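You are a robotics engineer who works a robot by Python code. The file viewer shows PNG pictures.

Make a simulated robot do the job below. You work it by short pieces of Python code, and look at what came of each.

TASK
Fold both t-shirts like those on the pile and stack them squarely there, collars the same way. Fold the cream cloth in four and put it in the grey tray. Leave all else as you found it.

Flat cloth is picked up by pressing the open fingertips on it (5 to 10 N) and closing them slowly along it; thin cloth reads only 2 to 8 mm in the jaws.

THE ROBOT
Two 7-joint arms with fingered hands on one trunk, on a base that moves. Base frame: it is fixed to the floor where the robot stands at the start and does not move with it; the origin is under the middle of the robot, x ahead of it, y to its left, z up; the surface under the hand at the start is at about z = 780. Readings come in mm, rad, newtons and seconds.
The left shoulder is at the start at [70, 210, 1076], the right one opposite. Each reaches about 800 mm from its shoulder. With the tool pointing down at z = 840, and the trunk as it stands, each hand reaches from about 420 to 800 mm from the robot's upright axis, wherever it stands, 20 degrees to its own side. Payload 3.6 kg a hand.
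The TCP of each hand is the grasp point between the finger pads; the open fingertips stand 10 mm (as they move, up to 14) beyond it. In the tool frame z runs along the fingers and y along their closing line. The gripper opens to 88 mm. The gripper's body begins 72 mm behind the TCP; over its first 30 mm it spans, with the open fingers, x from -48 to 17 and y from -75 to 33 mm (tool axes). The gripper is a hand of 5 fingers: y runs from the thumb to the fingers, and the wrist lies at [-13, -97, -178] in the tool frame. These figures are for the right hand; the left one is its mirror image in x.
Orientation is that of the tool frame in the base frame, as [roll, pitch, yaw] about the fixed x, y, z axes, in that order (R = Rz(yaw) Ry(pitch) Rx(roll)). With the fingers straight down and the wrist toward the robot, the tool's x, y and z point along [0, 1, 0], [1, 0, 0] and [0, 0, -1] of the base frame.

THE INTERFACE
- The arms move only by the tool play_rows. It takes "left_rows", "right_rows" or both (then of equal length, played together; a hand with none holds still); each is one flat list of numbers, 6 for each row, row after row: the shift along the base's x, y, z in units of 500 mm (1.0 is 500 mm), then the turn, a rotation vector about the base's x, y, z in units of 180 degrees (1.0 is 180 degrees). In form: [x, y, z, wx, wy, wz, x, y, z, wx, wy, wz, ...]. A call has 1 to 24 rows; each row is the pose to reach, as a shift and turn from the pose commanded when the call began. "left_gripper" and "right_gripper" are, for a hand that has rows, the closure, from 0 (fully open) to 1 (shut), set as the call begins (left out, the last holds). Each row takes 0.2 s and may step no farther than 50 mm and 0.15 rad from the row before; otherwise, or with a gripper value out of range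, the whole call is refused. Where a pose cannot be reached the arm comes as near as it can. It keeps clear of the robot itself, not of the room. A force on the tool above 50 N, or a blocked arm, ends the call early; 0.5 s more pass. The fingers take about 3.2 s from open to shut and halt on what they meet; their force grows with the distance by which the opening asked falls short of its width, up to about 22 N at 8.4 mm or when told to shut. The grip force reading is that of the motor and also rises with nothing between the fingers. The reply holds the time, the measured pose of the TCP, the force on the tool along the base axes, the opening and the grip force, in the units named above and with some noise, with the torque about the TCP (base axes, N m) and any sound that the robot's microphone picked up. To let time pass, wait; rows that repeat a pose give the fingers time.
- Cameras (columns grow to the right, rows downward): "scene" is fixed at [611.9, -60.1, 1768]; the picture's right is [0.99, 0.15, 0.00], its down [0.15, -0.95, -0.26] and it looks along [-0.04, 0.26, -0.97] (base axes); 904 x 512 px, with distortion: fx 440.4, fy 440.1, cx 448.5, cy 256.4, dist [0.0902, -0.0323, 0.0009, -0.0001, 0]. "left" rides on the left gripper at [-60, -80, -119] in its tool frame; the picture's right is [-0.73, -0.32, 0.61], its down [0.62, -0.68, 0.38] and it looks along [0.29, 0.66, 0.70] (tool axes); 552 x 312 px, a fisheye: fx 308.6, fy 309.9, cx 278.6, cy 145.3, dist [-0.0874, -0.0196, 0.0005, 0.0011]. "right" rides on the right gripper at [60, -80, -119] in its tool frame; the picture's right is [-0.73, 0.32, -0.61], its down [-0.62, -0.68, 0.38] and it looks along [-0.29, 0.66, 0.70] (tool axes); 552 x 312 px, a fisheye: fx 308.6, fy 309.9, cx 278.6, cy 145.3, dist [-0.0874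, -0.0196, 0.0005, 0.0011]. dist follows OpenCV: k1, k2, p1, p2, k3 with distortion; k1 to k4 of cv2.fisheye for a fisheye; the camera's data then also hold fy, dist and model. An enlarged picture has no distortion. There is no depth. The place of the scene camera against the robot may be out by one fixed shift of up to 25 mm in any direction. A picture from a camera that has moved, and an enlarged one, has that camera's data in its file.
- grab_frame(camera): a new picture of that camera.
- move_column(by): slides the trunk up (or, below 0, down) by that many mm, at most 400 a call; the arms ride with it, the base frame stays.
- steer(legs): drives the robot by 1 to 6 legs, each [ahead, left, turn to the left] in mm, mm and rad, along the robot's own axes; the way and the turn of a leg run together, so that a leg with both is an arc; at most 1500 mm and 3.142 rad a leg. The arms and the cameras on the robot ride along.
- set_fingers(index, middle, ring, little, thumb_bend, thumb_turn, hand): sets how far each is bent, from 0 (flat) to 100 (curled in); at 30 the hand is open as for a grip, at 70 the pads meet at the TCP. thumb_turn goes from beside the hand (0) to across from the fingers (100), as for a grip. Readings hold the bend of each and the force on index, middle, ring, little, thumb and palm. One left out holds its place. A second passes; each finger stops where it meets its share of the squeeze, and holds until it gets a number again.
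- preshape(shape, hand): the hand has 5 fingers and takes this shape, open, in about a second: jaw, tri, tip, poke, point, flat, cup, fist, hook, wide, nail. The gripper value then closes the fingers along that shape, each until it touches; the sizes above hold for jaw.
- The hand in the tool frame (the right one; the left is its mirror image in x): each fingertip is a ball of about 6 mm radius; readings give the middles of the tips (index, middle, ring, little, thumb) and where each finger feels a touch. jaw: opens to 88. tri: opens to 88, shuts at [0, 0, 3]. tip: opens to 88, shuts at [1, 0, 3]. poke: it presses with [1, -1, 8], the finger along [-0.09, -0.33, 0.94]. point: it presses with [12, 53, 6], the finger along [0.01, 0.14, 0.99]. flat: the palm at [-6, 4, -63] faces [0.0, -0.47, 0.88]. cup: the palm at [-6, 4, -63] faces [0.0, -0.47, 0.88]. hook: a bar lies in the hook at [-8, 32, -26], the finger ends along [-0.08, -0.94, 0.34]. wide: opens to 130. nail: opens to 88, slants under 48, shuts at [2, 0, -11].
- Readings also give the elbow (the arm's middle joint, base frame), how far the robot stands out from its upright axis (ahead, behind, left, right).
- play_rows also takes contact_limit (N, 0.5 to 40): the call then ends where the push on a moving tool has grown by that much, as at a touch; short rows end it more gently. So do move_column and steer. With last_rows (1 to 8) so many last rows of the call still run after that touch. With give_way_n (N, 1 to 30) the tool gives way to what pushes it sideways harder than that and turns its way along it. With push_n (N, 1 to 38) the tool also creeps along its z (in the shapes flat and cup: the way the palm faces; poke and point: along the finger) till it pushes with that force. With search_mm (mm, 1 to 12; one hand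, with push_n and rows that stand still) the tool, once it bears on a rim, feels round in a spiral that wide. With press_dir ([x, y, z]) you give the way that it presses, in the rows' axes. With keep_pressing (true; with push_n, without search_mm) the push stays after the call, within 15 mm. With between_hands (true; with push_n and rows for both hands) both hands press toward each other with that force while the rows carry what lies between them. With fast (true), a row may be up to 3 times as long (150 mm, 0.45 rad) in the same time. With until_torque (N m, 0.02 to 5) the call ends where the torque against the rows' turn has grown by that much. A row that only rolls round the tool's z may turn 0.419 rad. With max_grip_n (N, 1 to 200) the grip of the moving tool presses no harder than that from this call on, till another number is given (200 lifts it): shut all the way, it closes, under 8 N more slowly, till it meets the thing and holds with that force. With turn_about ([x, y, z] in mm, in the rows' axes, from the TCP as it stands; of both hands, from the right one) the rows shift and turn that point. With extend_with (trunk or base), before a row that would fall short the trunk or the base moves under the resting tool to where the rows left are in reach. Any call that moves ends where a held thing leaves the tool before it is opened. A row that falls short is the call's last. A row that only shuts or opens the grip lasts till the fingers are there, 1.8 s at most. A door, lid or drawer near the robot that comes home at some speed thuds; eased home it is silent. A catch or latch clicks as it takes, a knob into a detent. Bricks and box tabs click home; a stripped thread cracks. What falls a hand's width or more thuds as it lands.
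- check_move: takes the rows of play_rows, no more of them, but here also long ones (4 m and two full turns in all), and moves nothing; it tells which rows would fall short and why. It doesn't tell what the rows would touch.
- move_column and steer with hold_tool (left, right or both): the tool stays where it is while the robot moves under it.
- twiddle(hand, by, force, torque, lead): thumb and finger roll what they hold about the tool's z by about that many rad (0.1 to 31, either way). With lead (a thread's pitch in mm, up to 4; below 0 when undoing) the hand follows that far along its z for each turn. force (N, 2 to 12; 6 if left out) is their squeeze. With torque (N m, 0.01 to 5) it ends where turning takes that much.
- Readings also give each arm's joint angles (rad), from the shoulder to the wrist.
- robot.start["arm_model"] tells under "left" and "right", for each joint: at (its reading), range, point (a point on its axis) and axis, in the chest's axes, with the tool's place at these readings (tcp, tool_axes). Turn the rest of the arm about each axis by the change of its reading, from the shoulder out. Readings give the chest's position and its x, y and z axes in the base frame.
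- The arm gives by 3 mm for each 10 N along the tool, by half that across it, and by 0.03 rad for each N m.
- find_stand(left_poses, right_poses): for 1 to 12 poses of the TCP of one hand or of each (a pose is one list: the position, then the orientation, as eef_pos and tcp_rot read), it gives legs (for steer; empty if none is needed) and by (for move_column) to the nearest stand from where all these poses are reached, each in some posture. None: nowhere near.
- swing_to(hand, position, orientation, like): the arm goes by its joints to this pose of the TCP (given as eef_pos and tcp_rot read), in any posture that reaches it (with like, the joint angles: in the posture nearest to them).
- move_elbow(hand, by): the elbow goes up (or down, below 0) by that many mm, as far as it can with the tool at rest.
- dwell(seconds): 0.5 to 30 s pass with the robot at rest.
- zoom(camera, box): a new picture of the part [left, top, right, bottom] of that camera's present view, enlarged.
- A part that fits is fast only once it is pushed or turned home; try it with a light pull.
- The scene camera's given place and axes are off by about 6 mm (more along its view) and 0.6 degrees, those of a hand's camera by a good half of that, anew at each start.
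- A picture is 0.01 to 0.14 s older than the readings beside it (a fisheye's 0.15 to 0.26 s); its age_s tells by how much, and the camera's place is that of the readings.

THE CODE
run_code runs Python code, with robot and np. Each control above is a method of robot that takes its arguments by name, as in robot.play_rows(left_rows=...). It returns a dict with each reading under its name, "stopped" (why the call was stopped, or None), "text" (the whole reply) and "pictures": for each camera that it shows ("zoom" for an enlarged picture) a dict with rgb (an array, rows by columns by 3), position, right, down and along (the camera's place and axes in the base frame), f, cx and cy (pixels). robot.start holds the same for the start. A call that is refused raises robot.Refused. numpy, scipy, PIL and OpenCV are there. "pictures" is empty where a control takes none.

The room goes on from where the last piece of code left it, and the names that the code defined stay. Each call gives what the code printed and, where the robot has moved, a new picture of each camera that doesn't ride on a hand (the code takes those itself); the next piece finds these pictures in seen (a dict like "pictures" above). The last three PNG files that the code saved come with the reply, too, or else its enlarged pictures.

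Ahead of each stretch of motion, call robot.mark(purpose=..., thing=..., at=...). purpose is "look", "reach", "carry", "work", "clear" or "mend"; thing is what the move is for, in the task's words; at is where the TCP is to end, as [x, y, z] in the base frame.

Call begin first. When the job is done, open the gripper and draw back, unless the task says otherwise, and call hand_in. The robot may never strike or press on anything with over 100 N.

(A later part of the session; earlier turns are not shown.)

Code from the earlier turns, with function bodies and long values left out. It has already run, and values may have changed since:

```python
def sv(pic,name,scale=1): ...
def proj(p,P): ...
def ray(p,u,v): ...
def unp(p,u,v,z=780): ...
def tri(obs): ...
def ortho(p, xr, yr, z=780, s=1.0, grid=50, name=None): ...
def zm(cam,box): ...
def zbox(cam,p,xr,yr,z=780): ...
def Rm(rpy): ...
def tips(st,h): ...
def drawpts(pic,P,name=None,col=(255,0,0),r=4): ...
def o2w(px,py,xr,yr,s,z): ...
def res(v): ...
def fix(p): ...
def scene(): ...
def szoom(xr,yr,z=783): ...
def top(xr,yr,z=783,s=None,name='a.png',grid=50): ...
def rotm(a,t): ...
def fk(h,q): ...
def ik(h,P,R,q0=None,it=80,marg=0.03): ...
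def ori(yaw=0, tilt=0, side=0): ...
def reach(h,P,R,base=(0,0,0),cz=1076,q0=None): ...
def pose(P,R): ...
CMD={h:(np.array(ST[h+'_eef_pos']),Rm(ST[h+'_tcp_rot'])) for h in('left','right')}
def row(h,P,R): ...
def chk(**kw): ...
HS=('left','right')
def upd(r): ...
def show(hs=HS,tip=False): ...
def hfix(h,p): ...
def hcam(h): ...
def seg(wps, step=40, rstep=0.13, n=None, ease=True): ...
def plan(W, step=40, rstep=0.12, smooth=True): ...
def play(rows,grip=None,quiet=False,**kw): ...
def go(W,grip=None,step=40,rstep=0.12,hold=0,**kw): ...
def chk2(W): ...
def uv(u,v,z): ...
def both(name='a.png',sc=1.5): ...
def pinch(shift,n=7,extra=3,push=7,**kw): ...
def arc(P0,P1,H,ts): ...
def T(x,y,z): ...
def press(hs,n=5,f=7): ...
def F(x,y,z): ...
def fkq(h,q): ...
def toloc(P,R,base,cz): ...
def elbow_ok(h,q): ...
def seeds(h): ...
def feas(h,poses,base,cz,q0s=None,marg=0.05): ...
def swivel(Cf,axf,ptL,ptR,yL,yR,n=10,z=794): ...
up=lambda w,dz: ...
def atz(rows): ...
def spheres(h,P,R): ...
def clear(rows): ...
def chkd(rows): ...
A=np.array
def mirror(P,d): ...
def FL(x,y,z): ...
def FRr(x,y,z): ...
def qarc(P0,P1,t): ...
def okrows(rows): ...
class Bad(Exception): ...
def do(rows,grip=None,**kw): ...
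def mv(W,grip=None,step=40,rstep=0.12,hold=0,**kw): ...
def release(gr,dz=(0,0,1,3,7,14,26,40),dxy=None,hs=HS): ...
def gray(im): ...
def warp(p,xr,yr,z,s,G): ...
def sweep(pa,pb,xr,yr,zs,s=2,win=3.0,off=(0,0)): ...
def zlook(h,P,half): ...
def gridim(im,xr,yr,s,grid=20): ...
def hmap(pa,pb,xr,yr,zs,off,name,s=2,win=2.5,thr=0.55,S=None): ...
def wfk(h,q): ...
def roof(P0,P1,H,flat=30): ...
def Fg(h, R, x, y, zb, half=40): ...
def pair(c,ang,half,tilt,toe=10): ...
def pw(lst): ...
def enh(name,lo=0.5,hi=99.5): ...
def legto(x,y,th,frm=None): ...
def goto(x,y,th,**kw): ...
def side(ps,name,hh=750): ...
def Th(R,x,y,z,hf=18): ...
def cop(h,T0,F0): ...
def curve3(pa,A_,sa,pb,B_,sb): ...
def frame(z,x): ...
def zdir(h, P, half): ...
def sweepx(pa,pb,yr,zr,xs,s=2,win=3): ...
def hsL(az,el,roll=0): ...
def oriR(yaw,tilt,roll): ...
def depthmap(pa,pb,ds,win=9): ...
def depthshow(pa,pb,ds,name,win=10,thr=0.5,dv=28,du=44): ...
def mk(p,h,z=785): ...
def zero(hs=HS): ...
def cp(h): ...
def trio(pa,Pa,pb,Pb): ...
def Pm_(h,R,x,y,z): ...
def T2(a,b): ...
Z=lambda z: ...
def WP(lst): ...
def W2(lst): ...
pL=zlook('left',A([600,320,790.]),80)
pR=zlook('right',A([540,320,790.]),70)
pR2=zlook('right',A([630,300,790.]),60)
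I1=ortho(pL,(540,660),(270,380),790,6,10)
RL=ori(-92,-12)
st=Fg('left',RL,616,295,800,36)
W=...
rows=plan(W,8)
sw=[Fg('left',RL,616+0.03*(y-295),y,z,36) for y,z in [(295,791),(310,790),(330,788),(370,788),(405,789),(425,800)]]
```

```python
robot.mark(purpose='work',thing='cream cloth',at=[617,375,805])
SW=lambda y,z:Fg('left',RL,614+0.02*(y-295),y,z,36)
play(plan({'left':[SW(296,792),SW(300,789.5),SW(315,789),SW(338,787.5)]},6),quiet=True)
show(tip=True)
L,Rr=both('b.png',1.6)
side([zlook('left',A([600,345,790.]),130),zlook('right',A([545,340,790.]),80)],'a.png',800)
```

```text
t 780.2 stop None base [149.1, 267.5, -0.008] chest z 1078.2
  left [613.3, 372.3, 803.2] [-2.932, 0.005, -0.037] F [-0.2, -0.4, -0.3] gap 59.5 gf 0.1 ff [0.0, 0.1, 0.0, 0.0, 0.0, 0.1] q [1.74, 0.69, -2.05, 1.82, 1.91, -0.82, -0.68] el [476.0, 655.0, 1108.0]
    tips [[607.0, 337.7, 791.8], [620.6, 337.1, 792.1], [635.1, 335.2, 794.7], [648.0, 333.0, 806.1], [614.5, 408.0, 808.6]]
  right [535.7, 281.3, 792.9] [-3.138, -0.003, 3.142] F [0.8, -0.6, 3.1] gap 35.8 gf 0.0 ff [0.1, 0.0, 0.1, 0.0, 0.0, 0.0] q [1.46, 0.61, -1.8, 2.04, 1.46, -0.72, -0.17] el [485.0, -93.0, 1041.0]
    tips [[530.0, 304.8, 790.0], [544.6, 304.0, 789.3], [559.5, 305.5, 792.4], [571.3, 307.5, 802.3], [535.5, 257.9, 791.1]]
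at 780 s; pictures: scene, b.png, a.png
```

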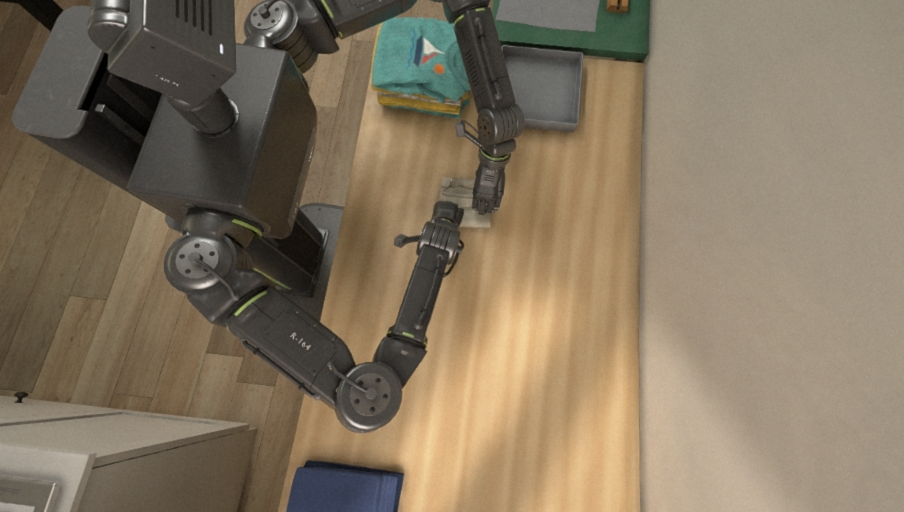

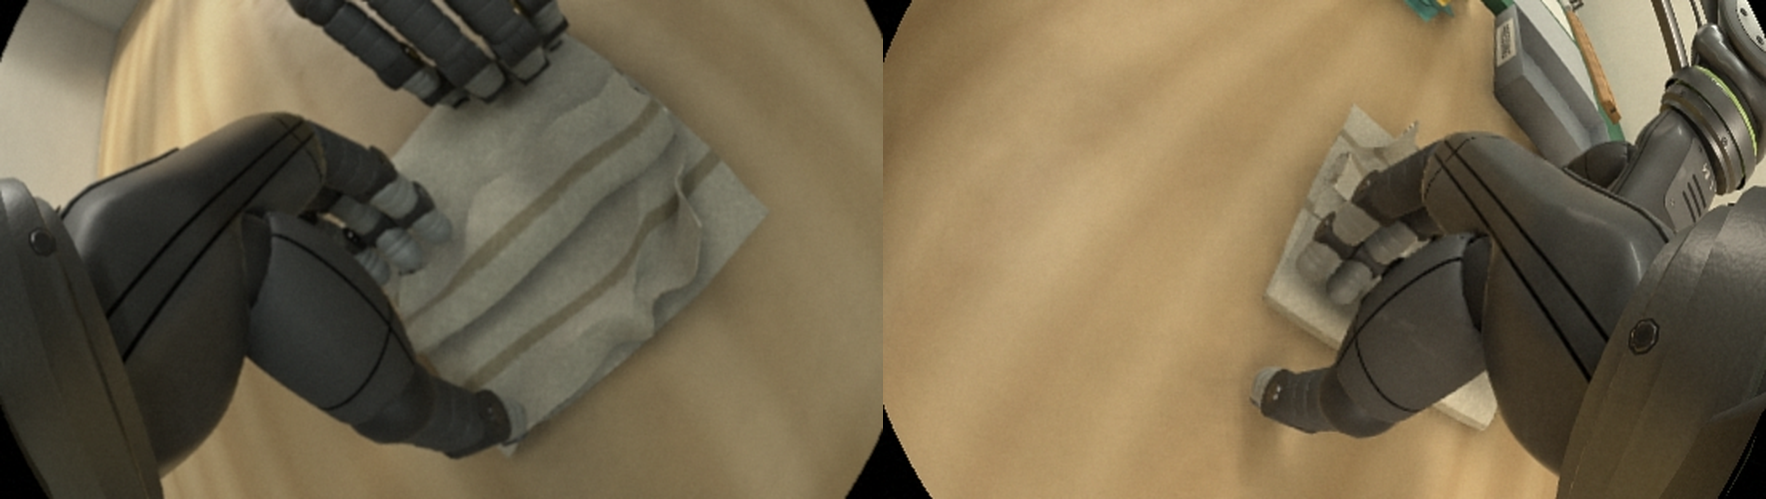

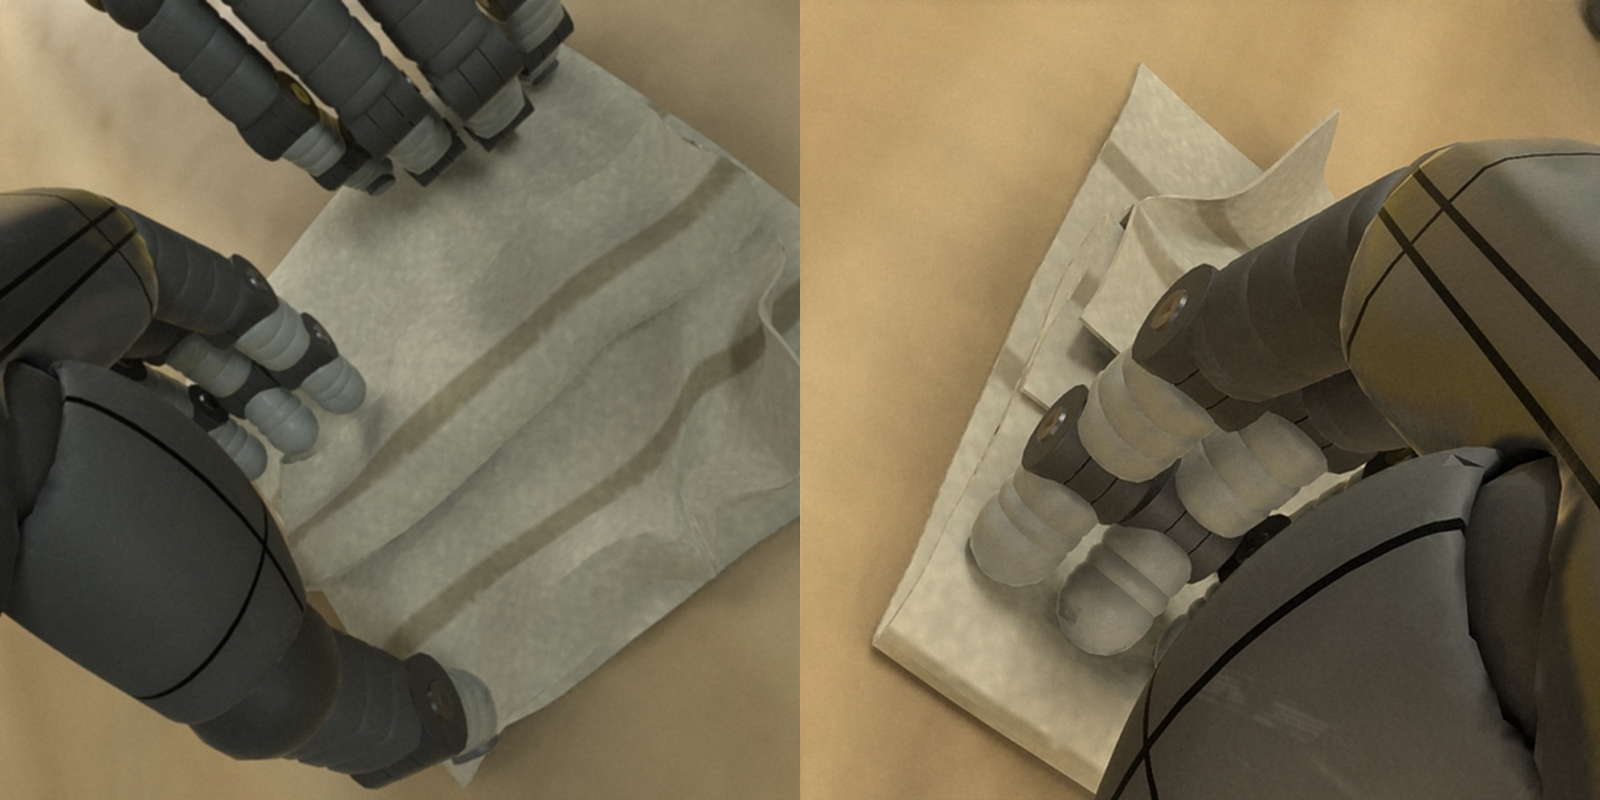

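```python
play(plan({'left':[SW(365,787.3),SW(395,787.3)]},7),quiet=True)
show(['left'],tip=True)
L,Rr=both('b.png',1.6)
side([zlook('left',A([590,385,790.]),130)],'a.png',800)
top((500,680),(260,440),786,name='c.png',grid=10)
```

```text
t 782.5 stop None base [149.1, 267.5, -0.008] chest z 1078.2
  left [614.9, 429.6, 803.9] [-2.93, -0.002, -0.039] F [0.1, -0.1, 0.0] gap 59.5 gf 0.1 ff [0.0, 0.0, 0.0, 0.1, 0.0, 0.0] q [1.73, 0.85, -2.04, 1.83, 1.92, -0.88, -0.82] el [446.0, 693.0, 1101.0]
    tips [[608.6, 395.1, 792.4], [622.3, 394.5, 792.8], [636.7, 392.5, 795.4], [649.5, 390.2, 807.0], [616.1, 465.3, 809.3]]
ortho c.png (500, 680) (260, 440) s 5.556
at 783 s; pictures: scene, b.png, a.png, c.png
```

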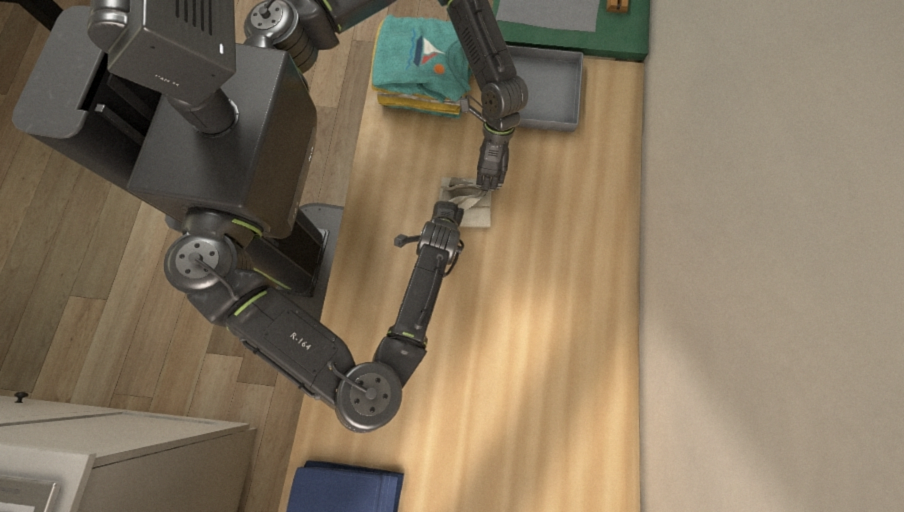

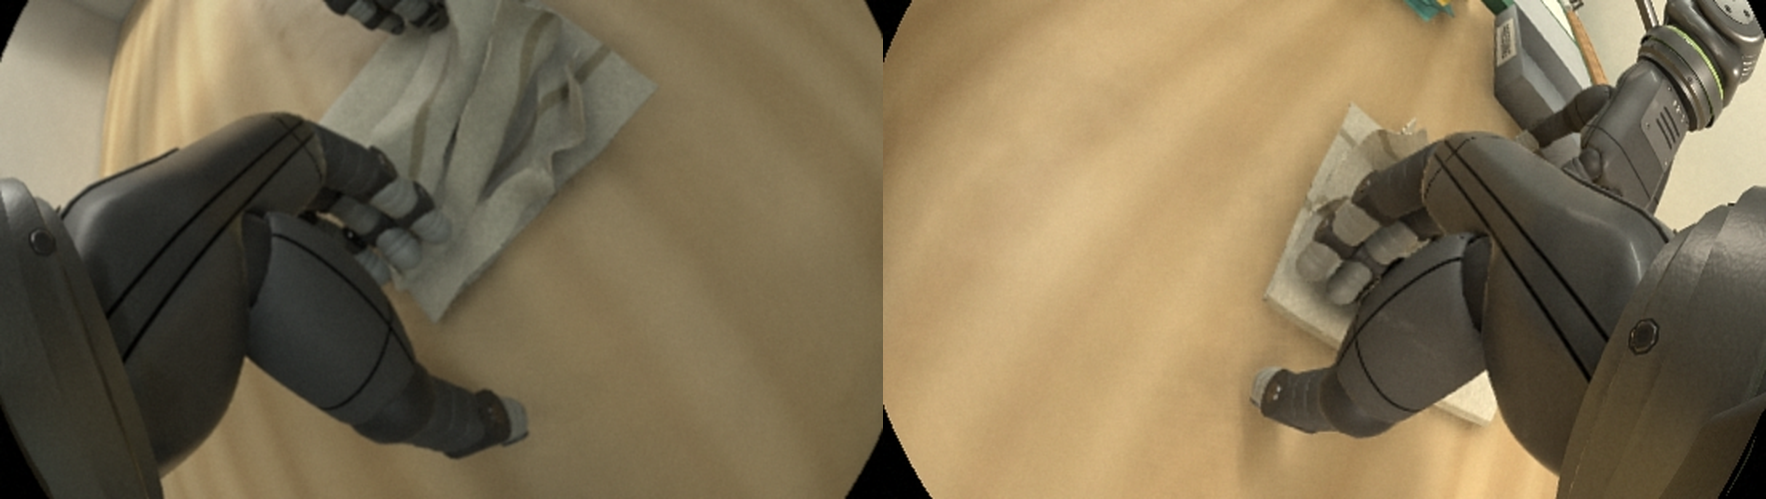

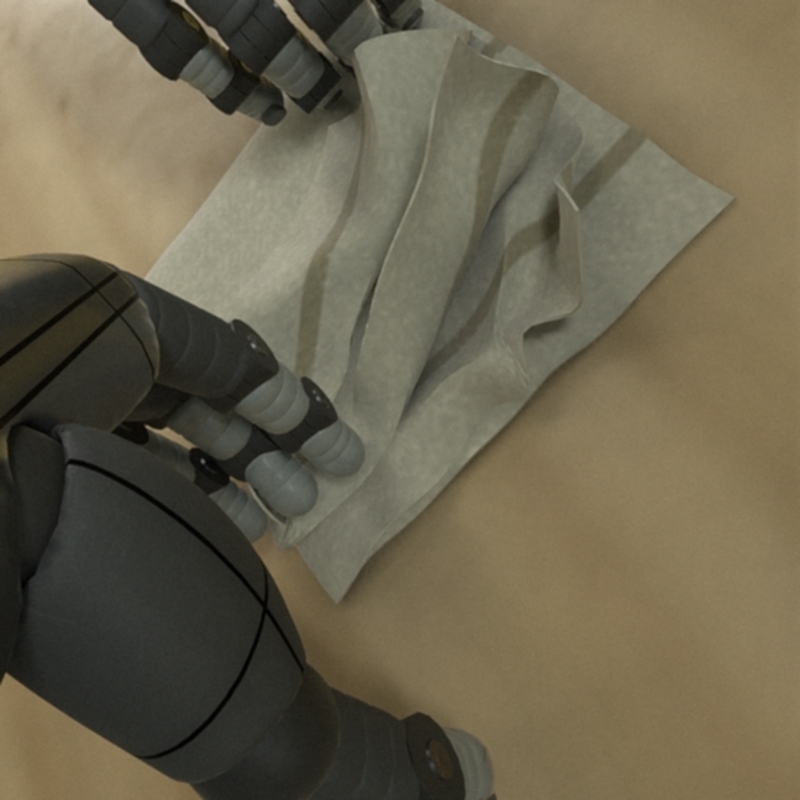

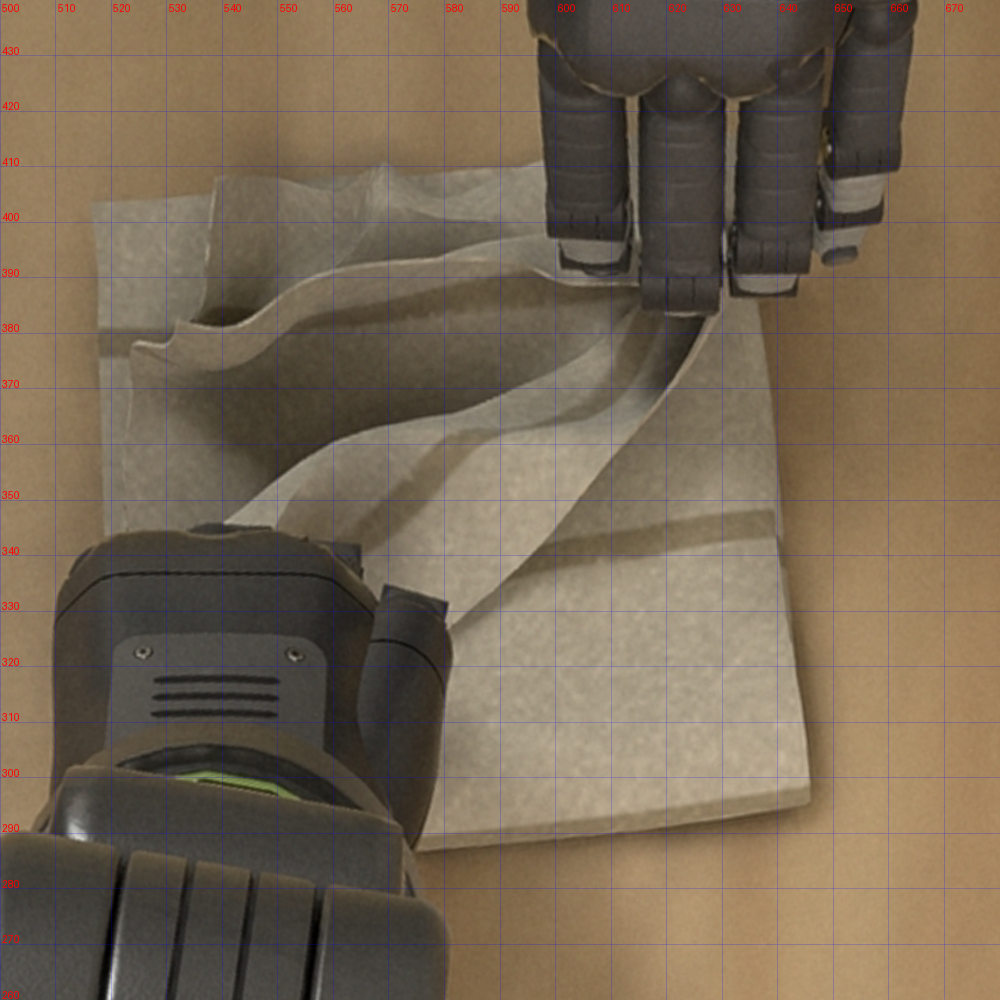

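```python
play(plan({'left':[SW(412,787.3),SW(424,789)]},7),quiet=True)
play({'right':[(A([536,281.5,z]),ori(90,0)) for z in (798,805,812)]},quiet=True)
show(tip=True)
L,Rr=both('b.png',1.6)
side([zlook('left',A([580,370,790.]),110),zlook('right',A([545,340,790.]),110)],'a.png',800)
top((500,680),(260,440),786,name='c.png',grid=10)
```

```text
t 785.6 stop None base [149.1, 267.5, -0.008] chest z 1078.0
  left [616.4, 458.9, 805.6] [-2.93, -0.002, -0.03] F [0.0, -0.3, -0.7] gap 59.5 gf 0.1 ff [0.1, 0.0, 0.0, 0.0, 0.0, 0.0] q [1.76, 0.92, -2.06, 1.82, 1.96, -0.91, -0.9] el [431.0, 706.9, 1103.0]
    tips [[610.4, 424.3, 794.1], [624.1, 423.8, 794.5], [638.5, 422.0, 797.1], [651.3, 419.9, 808.7], [617.3, 494.6, 811.0]]
  right [535.9, 281.3, 811.4] [3.136, 0.003, -3.142] F [-0.2, -1.0, 1.0] gap 35.9 gf 0.1 ff [0.0, 0.0, 0.0, 0.0, 0.0, 0.0] q [1.48, 0.62, -1.77, 2.06, 1.48, -0.74, -0.17] el [484.0, -97.0, 1049.0]
    tips [[531.7, 305.2, 808.3], [544.8, 305.7, 807.4], [559.7, 305.5, 811.3], [571.5, 307.4, 821.3], [535.7, 257.9, 809.4]]
ortho c.png (500, 680) (260, 440) s 5.556
at 786 s; pictures: scene, b.png, a.png, c.png
```

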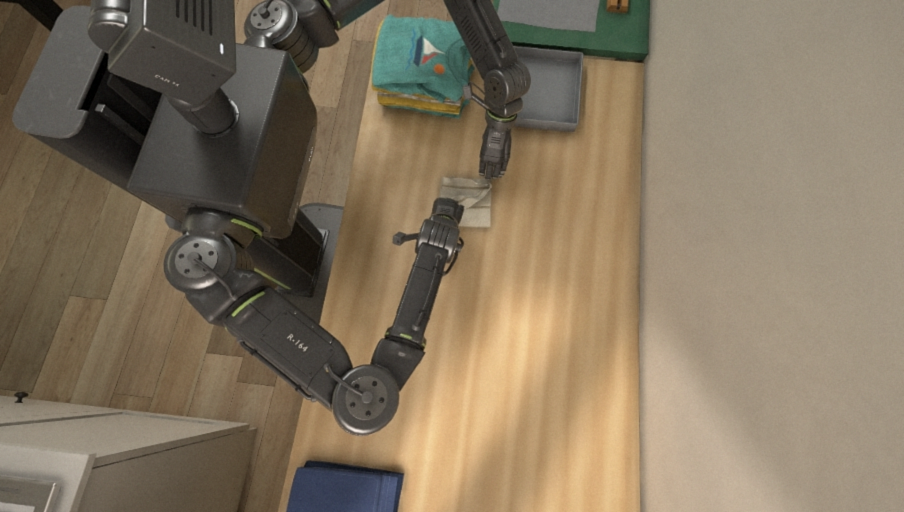

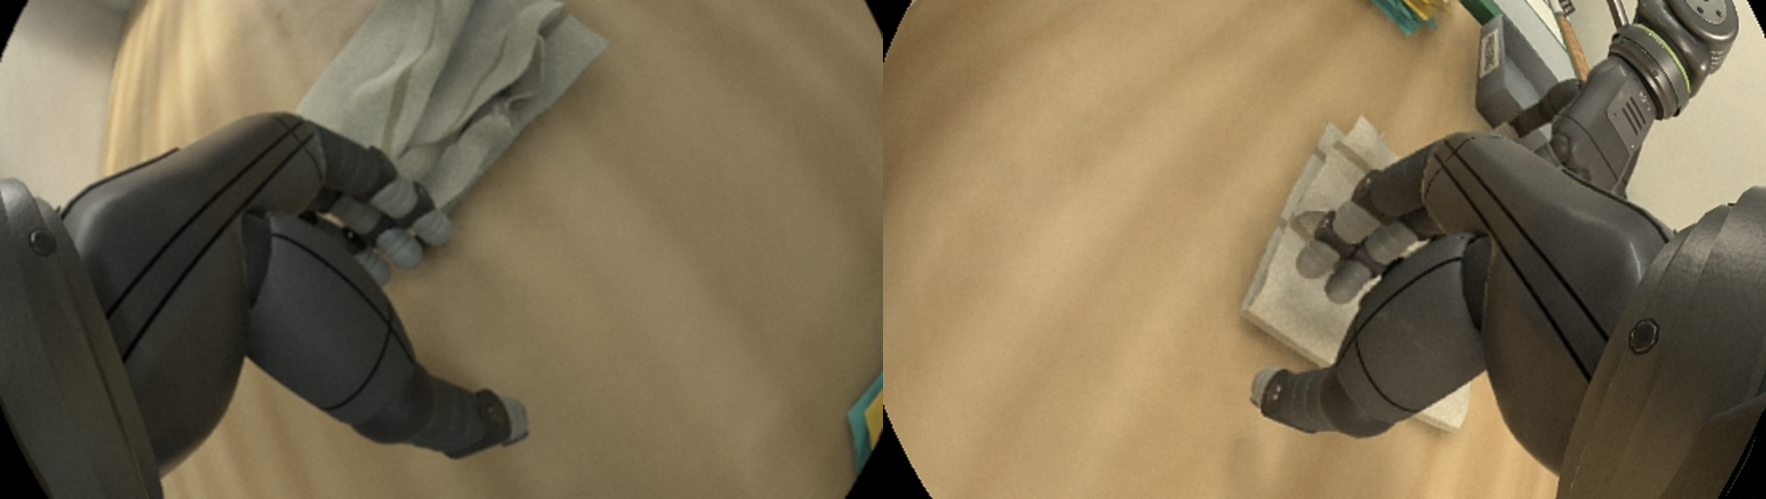

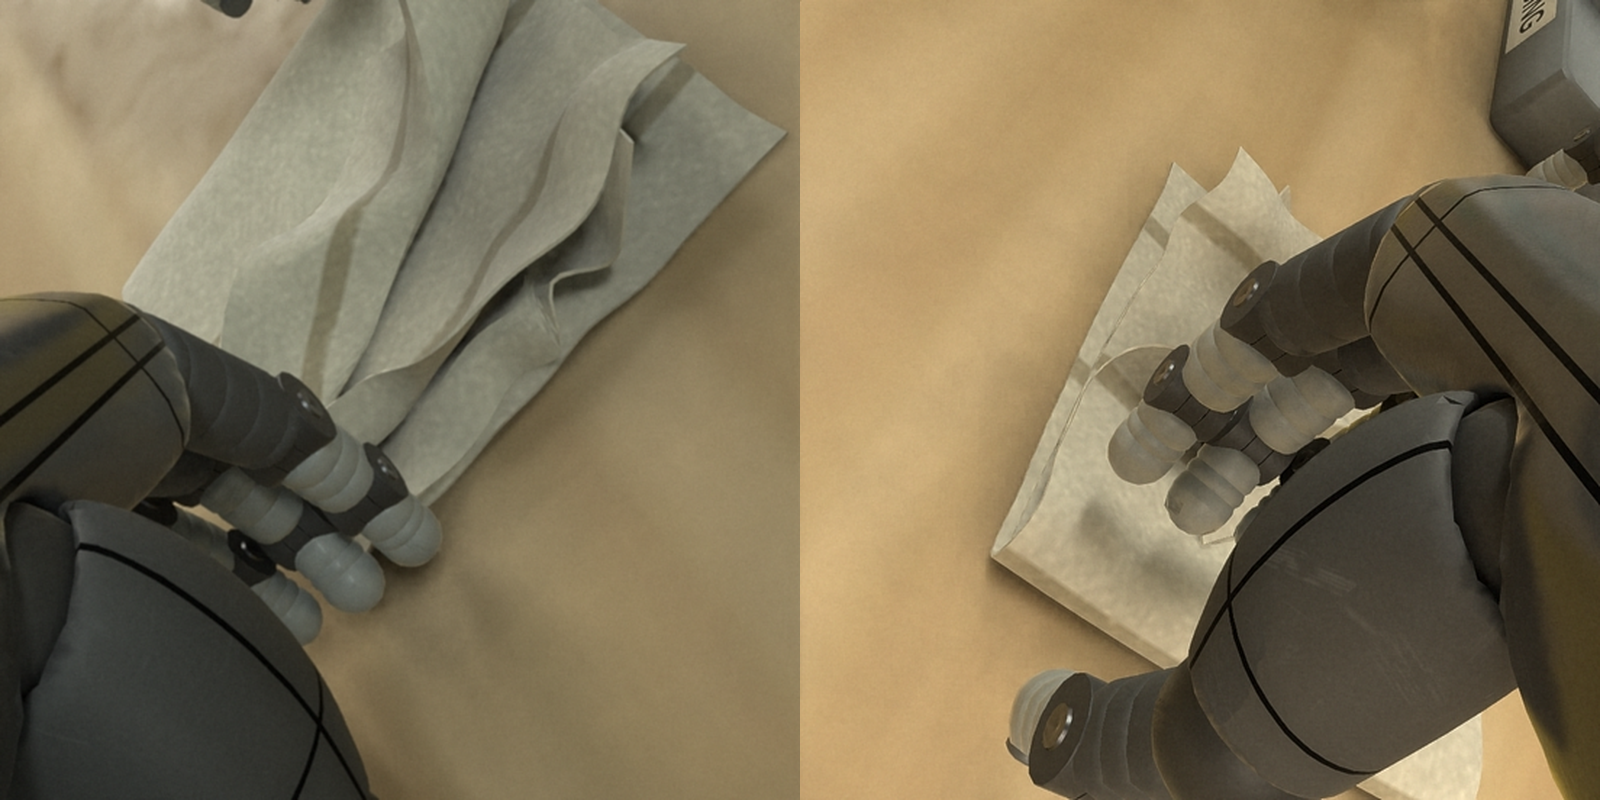

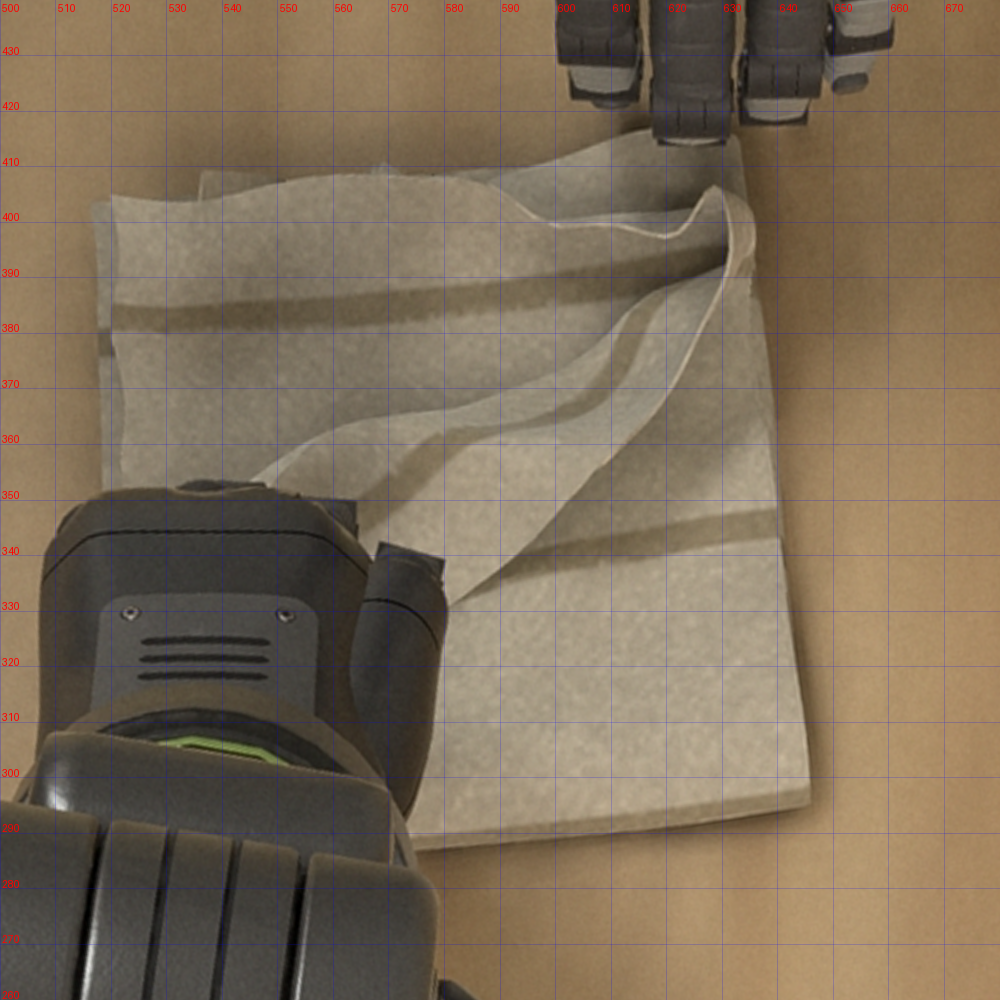

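```python
robot.mark(purpose='reach',thing='cream cloth',at=[622,305,835])
W={'left':[(A([617,458,830.]),ori(-91,-10)),(A([621,390,850.]),ori(-88,-4)),(A([622,318,838.]),ori(-85,0))]}
rows=plan(W,22); chkd(rows)
play(rows,grip={'left':0.62},quiet=True)
show(tip=True)
L,Rr=both('b.png',1.6)
pL=zlook('left',A([565,335,790.]),125)
side([pL],'a.png',900)
ortho(L,(500,660),(260,430),789,5.5,10,'c.png')
```

```text
every row is in reach
rows 8 clear (np.float64(14.0), 7)
t 787.8 stop None base [149.1, 267.5, -0.008] chest z 1077.4
  left [621.9, 317.3, 837.8] [3.14, 0.002, 0.084] F [-0.2, 0.7, 0.2] gap 32.9 gf 0.0 ff [0.0, 0.1, 0.0, 0.0, 0.1, 0.1] q [1.75, 0.68, -1.99, 1.83, 1.99, -0.65, -0.58] el [478.0, 651.0, 1111.0]
    tips [[619.4, 293.8, 834.0], [632.6, 295.3, 834.3], [646.1, 296.2, 837.0], [660.2, 295.7, 847.9], [620.0, 339.7, 834.9]]
  right [535.9, 281.3, 811.7] [3.136, 0.003, -3.142] F [-0.4, -0.9, 0.6] gap 35.9 gf 0.0 ff [0.1, 0.1, 0.0, 0.1, 0.0, 0.0] q [1.48, 0.62, -1.77, 2.06, 1.48, -0.74, -0.16] el [484.0, -97.0, 1049.0]
    tips [[531.7, 305.2, 808.6], [544.8, 305.7, 807.7], [559.7, 305.5, 811.6], [571.5, 307.4, 821.6], [535.7, 257.9, 809.7]]
at 788 s; pictures: scene, b.png, a.png, c.png
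```

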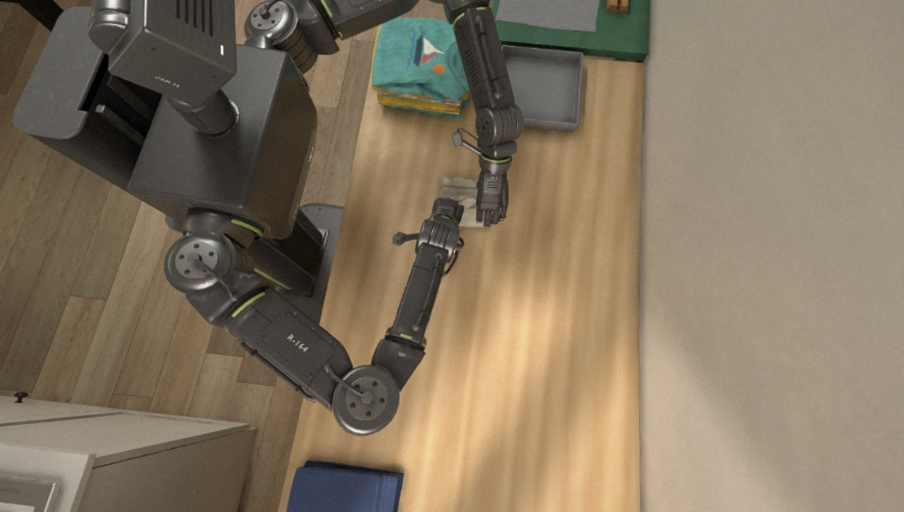

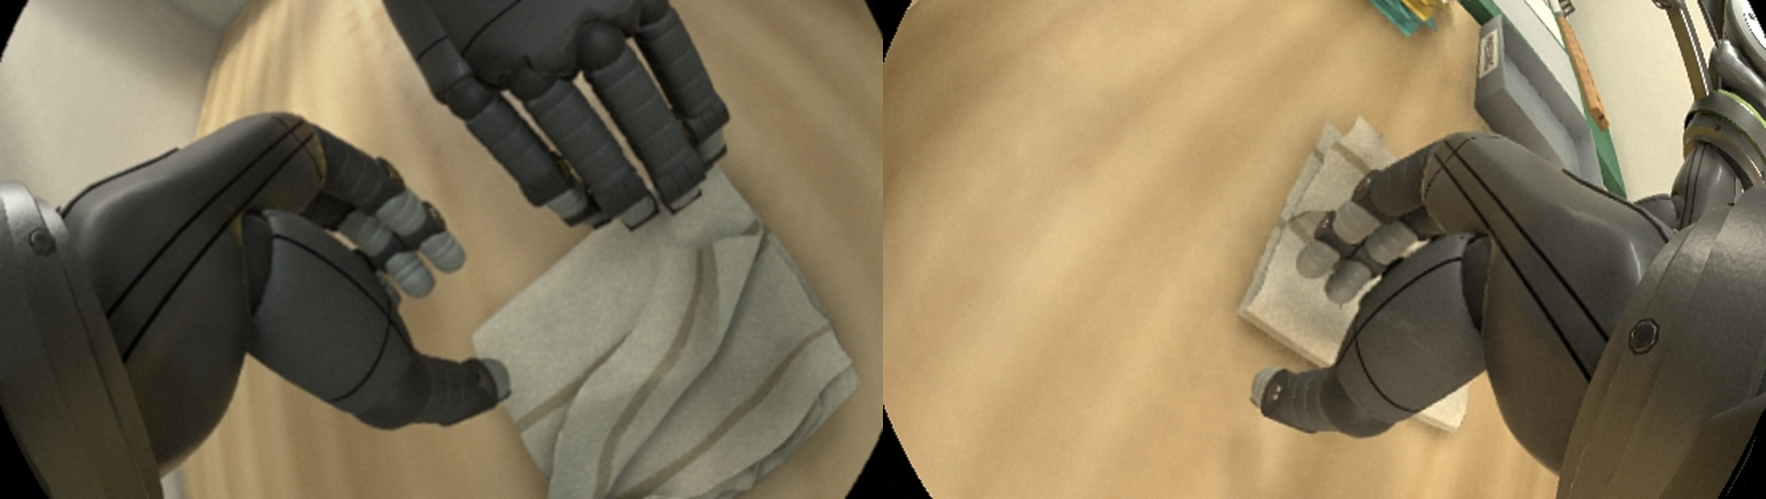

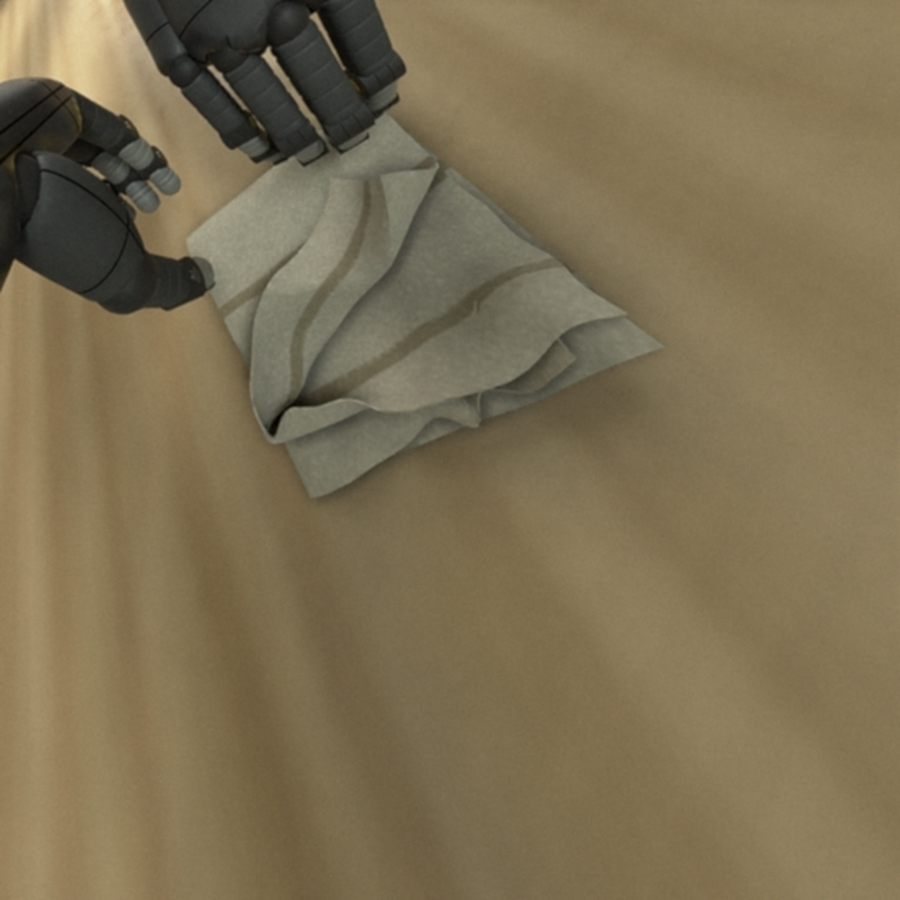

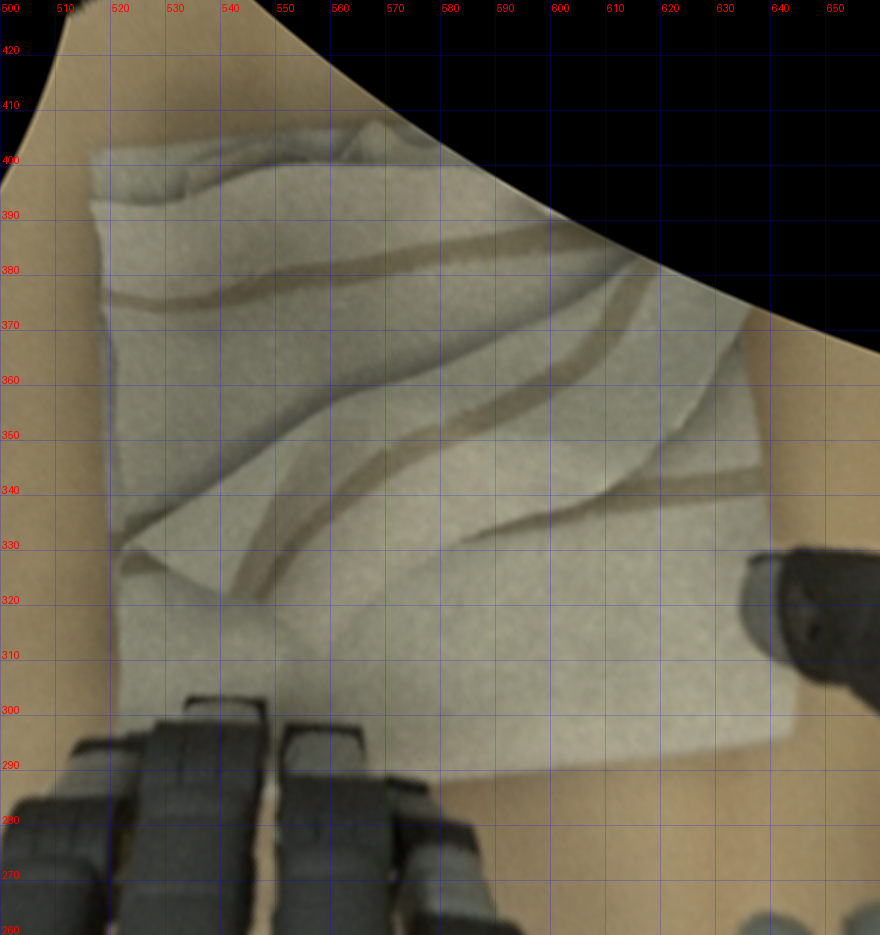

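```python
robot.mark(purpose='reach',thing='cream cloth',at=[621,295,792])
YW=96
u=A([np.cos(np.radians(YW)),np.sin(np.radians(YW)),0]); nn=A([u[1],-u[0],0])
N0=A([521,283,0.])   # near end of the fold
PR=N0+nn*16.5+u*(21-24); PL=N0+nn*98.5+u*(24-22.5)
print(PR,PL)
RR=ori(YW,2.7); RL=ori(YW-180,-2.5)
W={'right':[(PR+Z(809),ori(94,2)),(PR+Z(802),RR)],'left':[(PL+A([1,4,815]),ori(-84,-2)),(PL+Z(802),RL)]}
rows=plan(W,10); chkd(rows)
play(rows,quiet=True); zero()
play(plan({'right':[(PR+Z(794.5),RR)],'left':[(PL+Z(794.5),RL)]},4),quiet=True)
press(HS,4,7)
show(tip=True); print([cp(h) for h in HS])
side([zlook('left',CMD['left'][0]-nn*25,120),zlook('right',CMD['right'][0],100)],'a.png',800)
```

```text
[537.723 281.741   0.   ] [618.804 294.788   0.   ]
every row is in reach
rows 5 clear (np.float64(3.4), 4)
t 791.6 stop None base [149.1, 267.5, -0.008] chest z 1077.6
  left [619.0, 294.0, 790.7] [-3.105, 0.0, 0.105] F [0.4, -0.2, 7.6] gap 33.1 gf 0.1 ff [6.5, 0.8, 0.0, 0.1, 0.0, 0.1] q [1.68, 0.56, -2.05, 1.78, 1.86, -0.56, -0.46] el [497.0, 621.0, 1095.0]
    tips [[615.9, 271.7, 787.2], [630.1, 272.4, 786.4], [643.6, 273.4, 789.1], [657.7, 272.8, 799.9], [616.6, 316.5, 788.6]]
  right [538.0, 281.9, 791.5] [3.093, 0.002, -3.04] F [0.0, 0.0, 5.0] gap 35.9 gf 0.1 ff [0.1, 0.0, 0.0, 0.0, 1.5, 0.0] q [1.41, 0.62, -1.76, 1.99, 1.6, -0.71, -0.42] el [481.0, -97.0, 1030.0]
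    tips [[531.4, 305.4, 789.5], [544.4, 306.4, 789.5], [559.2, 308.4, 792.4], [570.8, 311.1, 802.4], [540.2, 258.7, 788.5]]
left centre of pressure (tool x,y) -8.1 32.9 F [ 0.3 -0.1 -7.2] T [-0.236 -0.055 -0.008]
right centre of pressure (tool x,y) 6.0 -3.6 F [-0.2  0.7 -3.9] T [ 0.008  0.022 -0.019]
[np.float64(32.87841723295754), np.float64(-3.5964349087692296)]
at 792 s; pictures: scene, a.png
```

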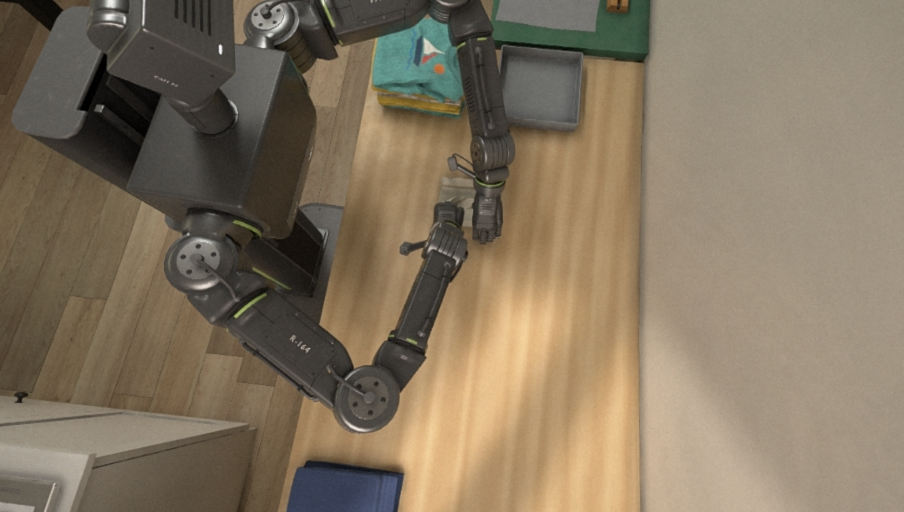

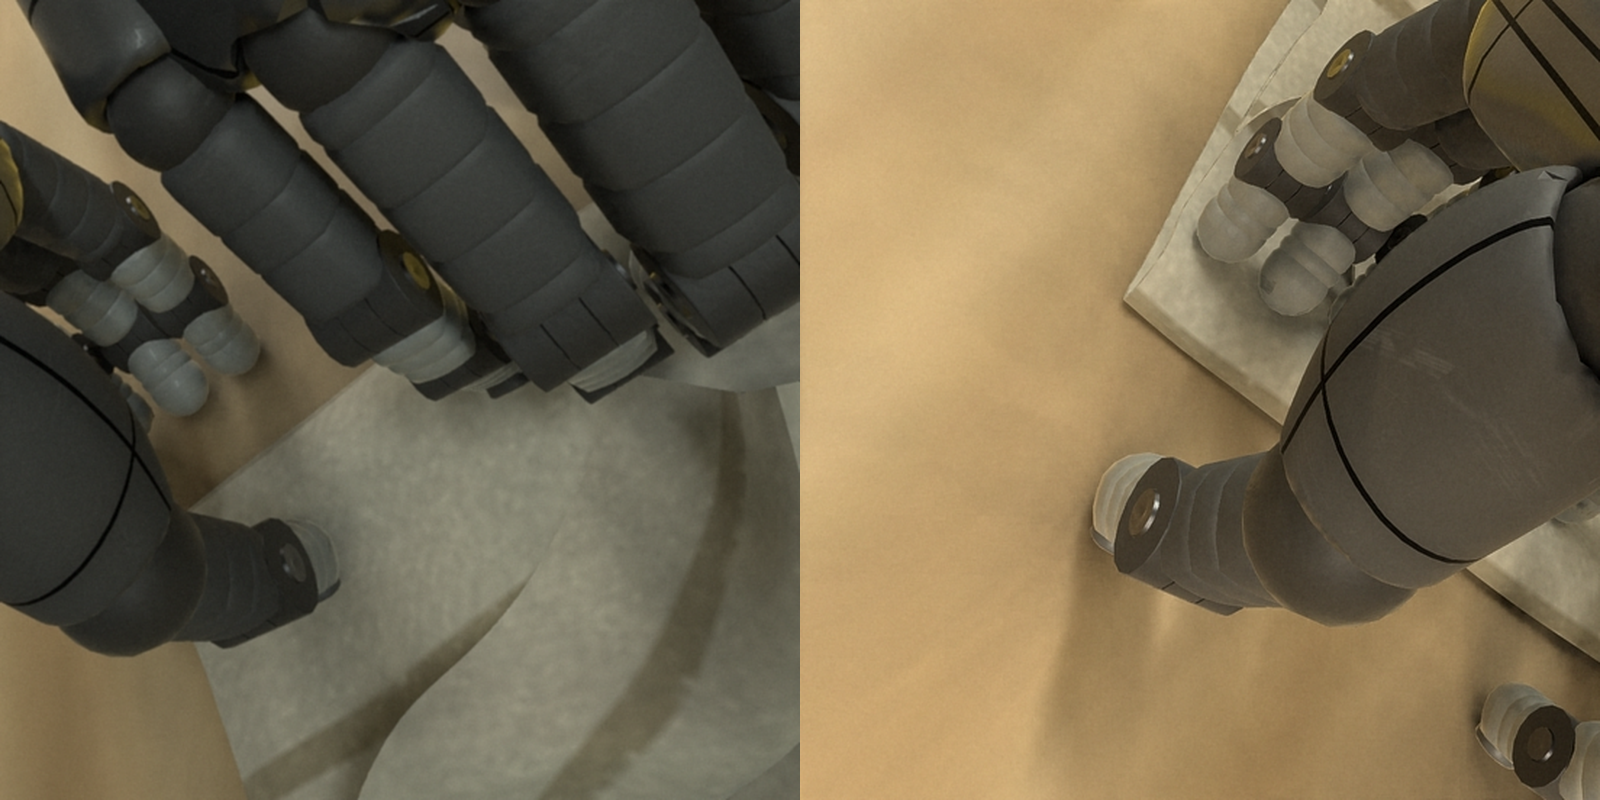

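```python
play({'left':[(CMD['left'][0],ori(YW-180,t)) for t in (-1.6,-0.9,-0.9,-0.9)],'right':[(CMD['right'][0],ori(YW,2.4))]*4},push_n=7.5,quiet=True)
show(tip=True); print([cp(h) for h in HS])
```

```text
t 793.0 stop None base [149.1, 267.5, -0.008] chest z 1077.5
  left [619.0, 294.3, 790.3] [-3.121, -0.002, 0.106] F [-0.2, -0.4, 6.9] gap 34.6 gf 0.0 ff [0.8, 0.8, 0.0, 0.1, 0.0, 0.1] q [1.67, 0.57, -2.05, 1.78, 1.86, -0.55, -0.47] el [496.0, 624.0, 1092.0]
    tips [[616.8, 270.6, 787.4], [630.2, 272.6, 786.3], [643.6, 273.7, 789.1], [657.7, 273.3, 800.0], [617.1, 316.7, 789.1]]
  right [537.5, 282.0, 791.3] [3.101, 0.002, -3.032] F [-0.7, -0.3, 5.4] gap 36.8 gf 0.0 ff [0.1, 0.0, 0.0, 0.0, 2.0, 0.1] q [1.41, 0.61, -1.76, 1.98, 1.6, -0.72, -0.42] el [482.0, -95.0, 1030.0]
    tips [[529.8, 305.1, 789.3], [544.2, 306.1, 790.1], [558.5, 308.7, 792.0], [570.0, 311.5, 802.0], [539.9, 258.8, 788.5]]
left centre of pressure (tool x,y) -0.2 -9.5 F [-0.3  0.1 -6.5] T [ 0.061 -0.004 -0.01 ]
right centre of pressure (tool x,y) 20.4 17.8 F [ 0.6  0.4 -4.3] T [-0.08   0.093 -0.016]
[np.float64(-9.536993332122973), np.float64(17.81942409979587)]
at 793 s; pictures: scene
```

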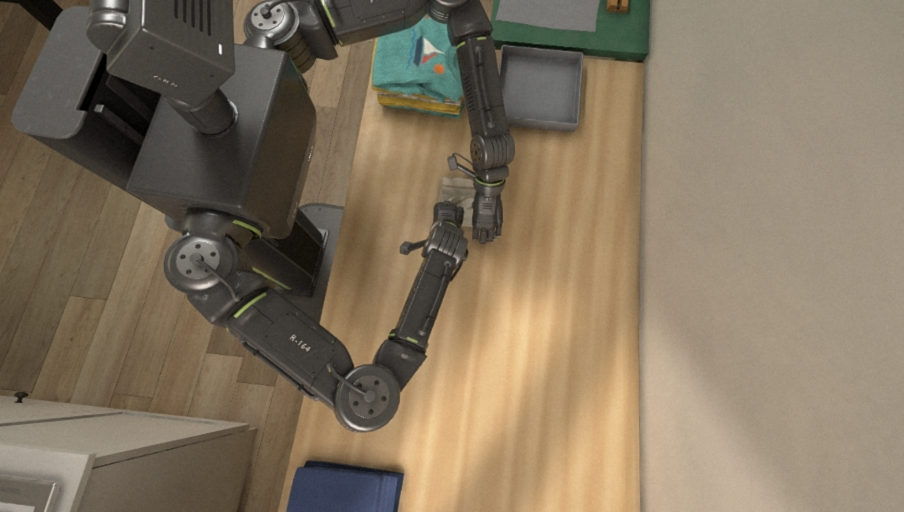

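```python
pr=CMD['right'][0].copy(); pl=CMD['left'][0].copy()
f=list(np.linspace(1/7,1,7))+[1]*3
play({'right':[(pr+u*16*k,ori(YW,2.5+0.4*k)) for k in f],'left':[(pl+u*15*k,ori(YW-180,-0.9+0.3*k)) for k in f]},grip={'left':1,'right':1},push_n=7.5,quiet=True)
show(tip=True)
L,Rr=both('b.png',1.6)
side([zlook('left',CMD['left'][0]-nn*25,120),zlook('right',CMD['right'][0],100)],'a.png',800)
```

```text
t 795.7 stop None base [149.1, 267.5, -0.008] chest z 1077.4
  left [617.2, 308.3, 789.6] [-3.129, -0.004, 0.106] F [-0.5, -1.7, 4.3] gap 0.0 gf 22.7 ff [0.0, 0.1, 0.0, 0.0, 0.0, 0.0] q [1.66, 0.62, -2.04, 1.81, 1.86, -0.56, -0.51] el [488.0, 638.0, 1089.0]
    tips [[611.6, 310.0, 788.0], [626.1, 311.2, 787.3], [640.2, 312.4, 789.8], [653.1, 312.0, 799.4], [617.8, 308.0, 789.9]]
  right [536.0, 297.4, 792.5] [3.094, -0.007, -3.04] F [0.4, -1.1, 5.8] gap 0.0 gf 21.4 ff [0.0, 0.0, 0.0, 0.0, 0.0, 0.1] q [1.41, 0.57, -1.75, 1.97, 1.58, -0.72, -0.38] el [489.0, -83.0, 1028.0]
    tips [[531.0, 294.8, 790.2], [545.3, 300.8, 789.9], [558.9, 298.3, 791.9], [572.1, 300.9, 802.6], [538.0, 300.5, 791.6]]
at 801 s; pictures: scene, b.png, a.png
```

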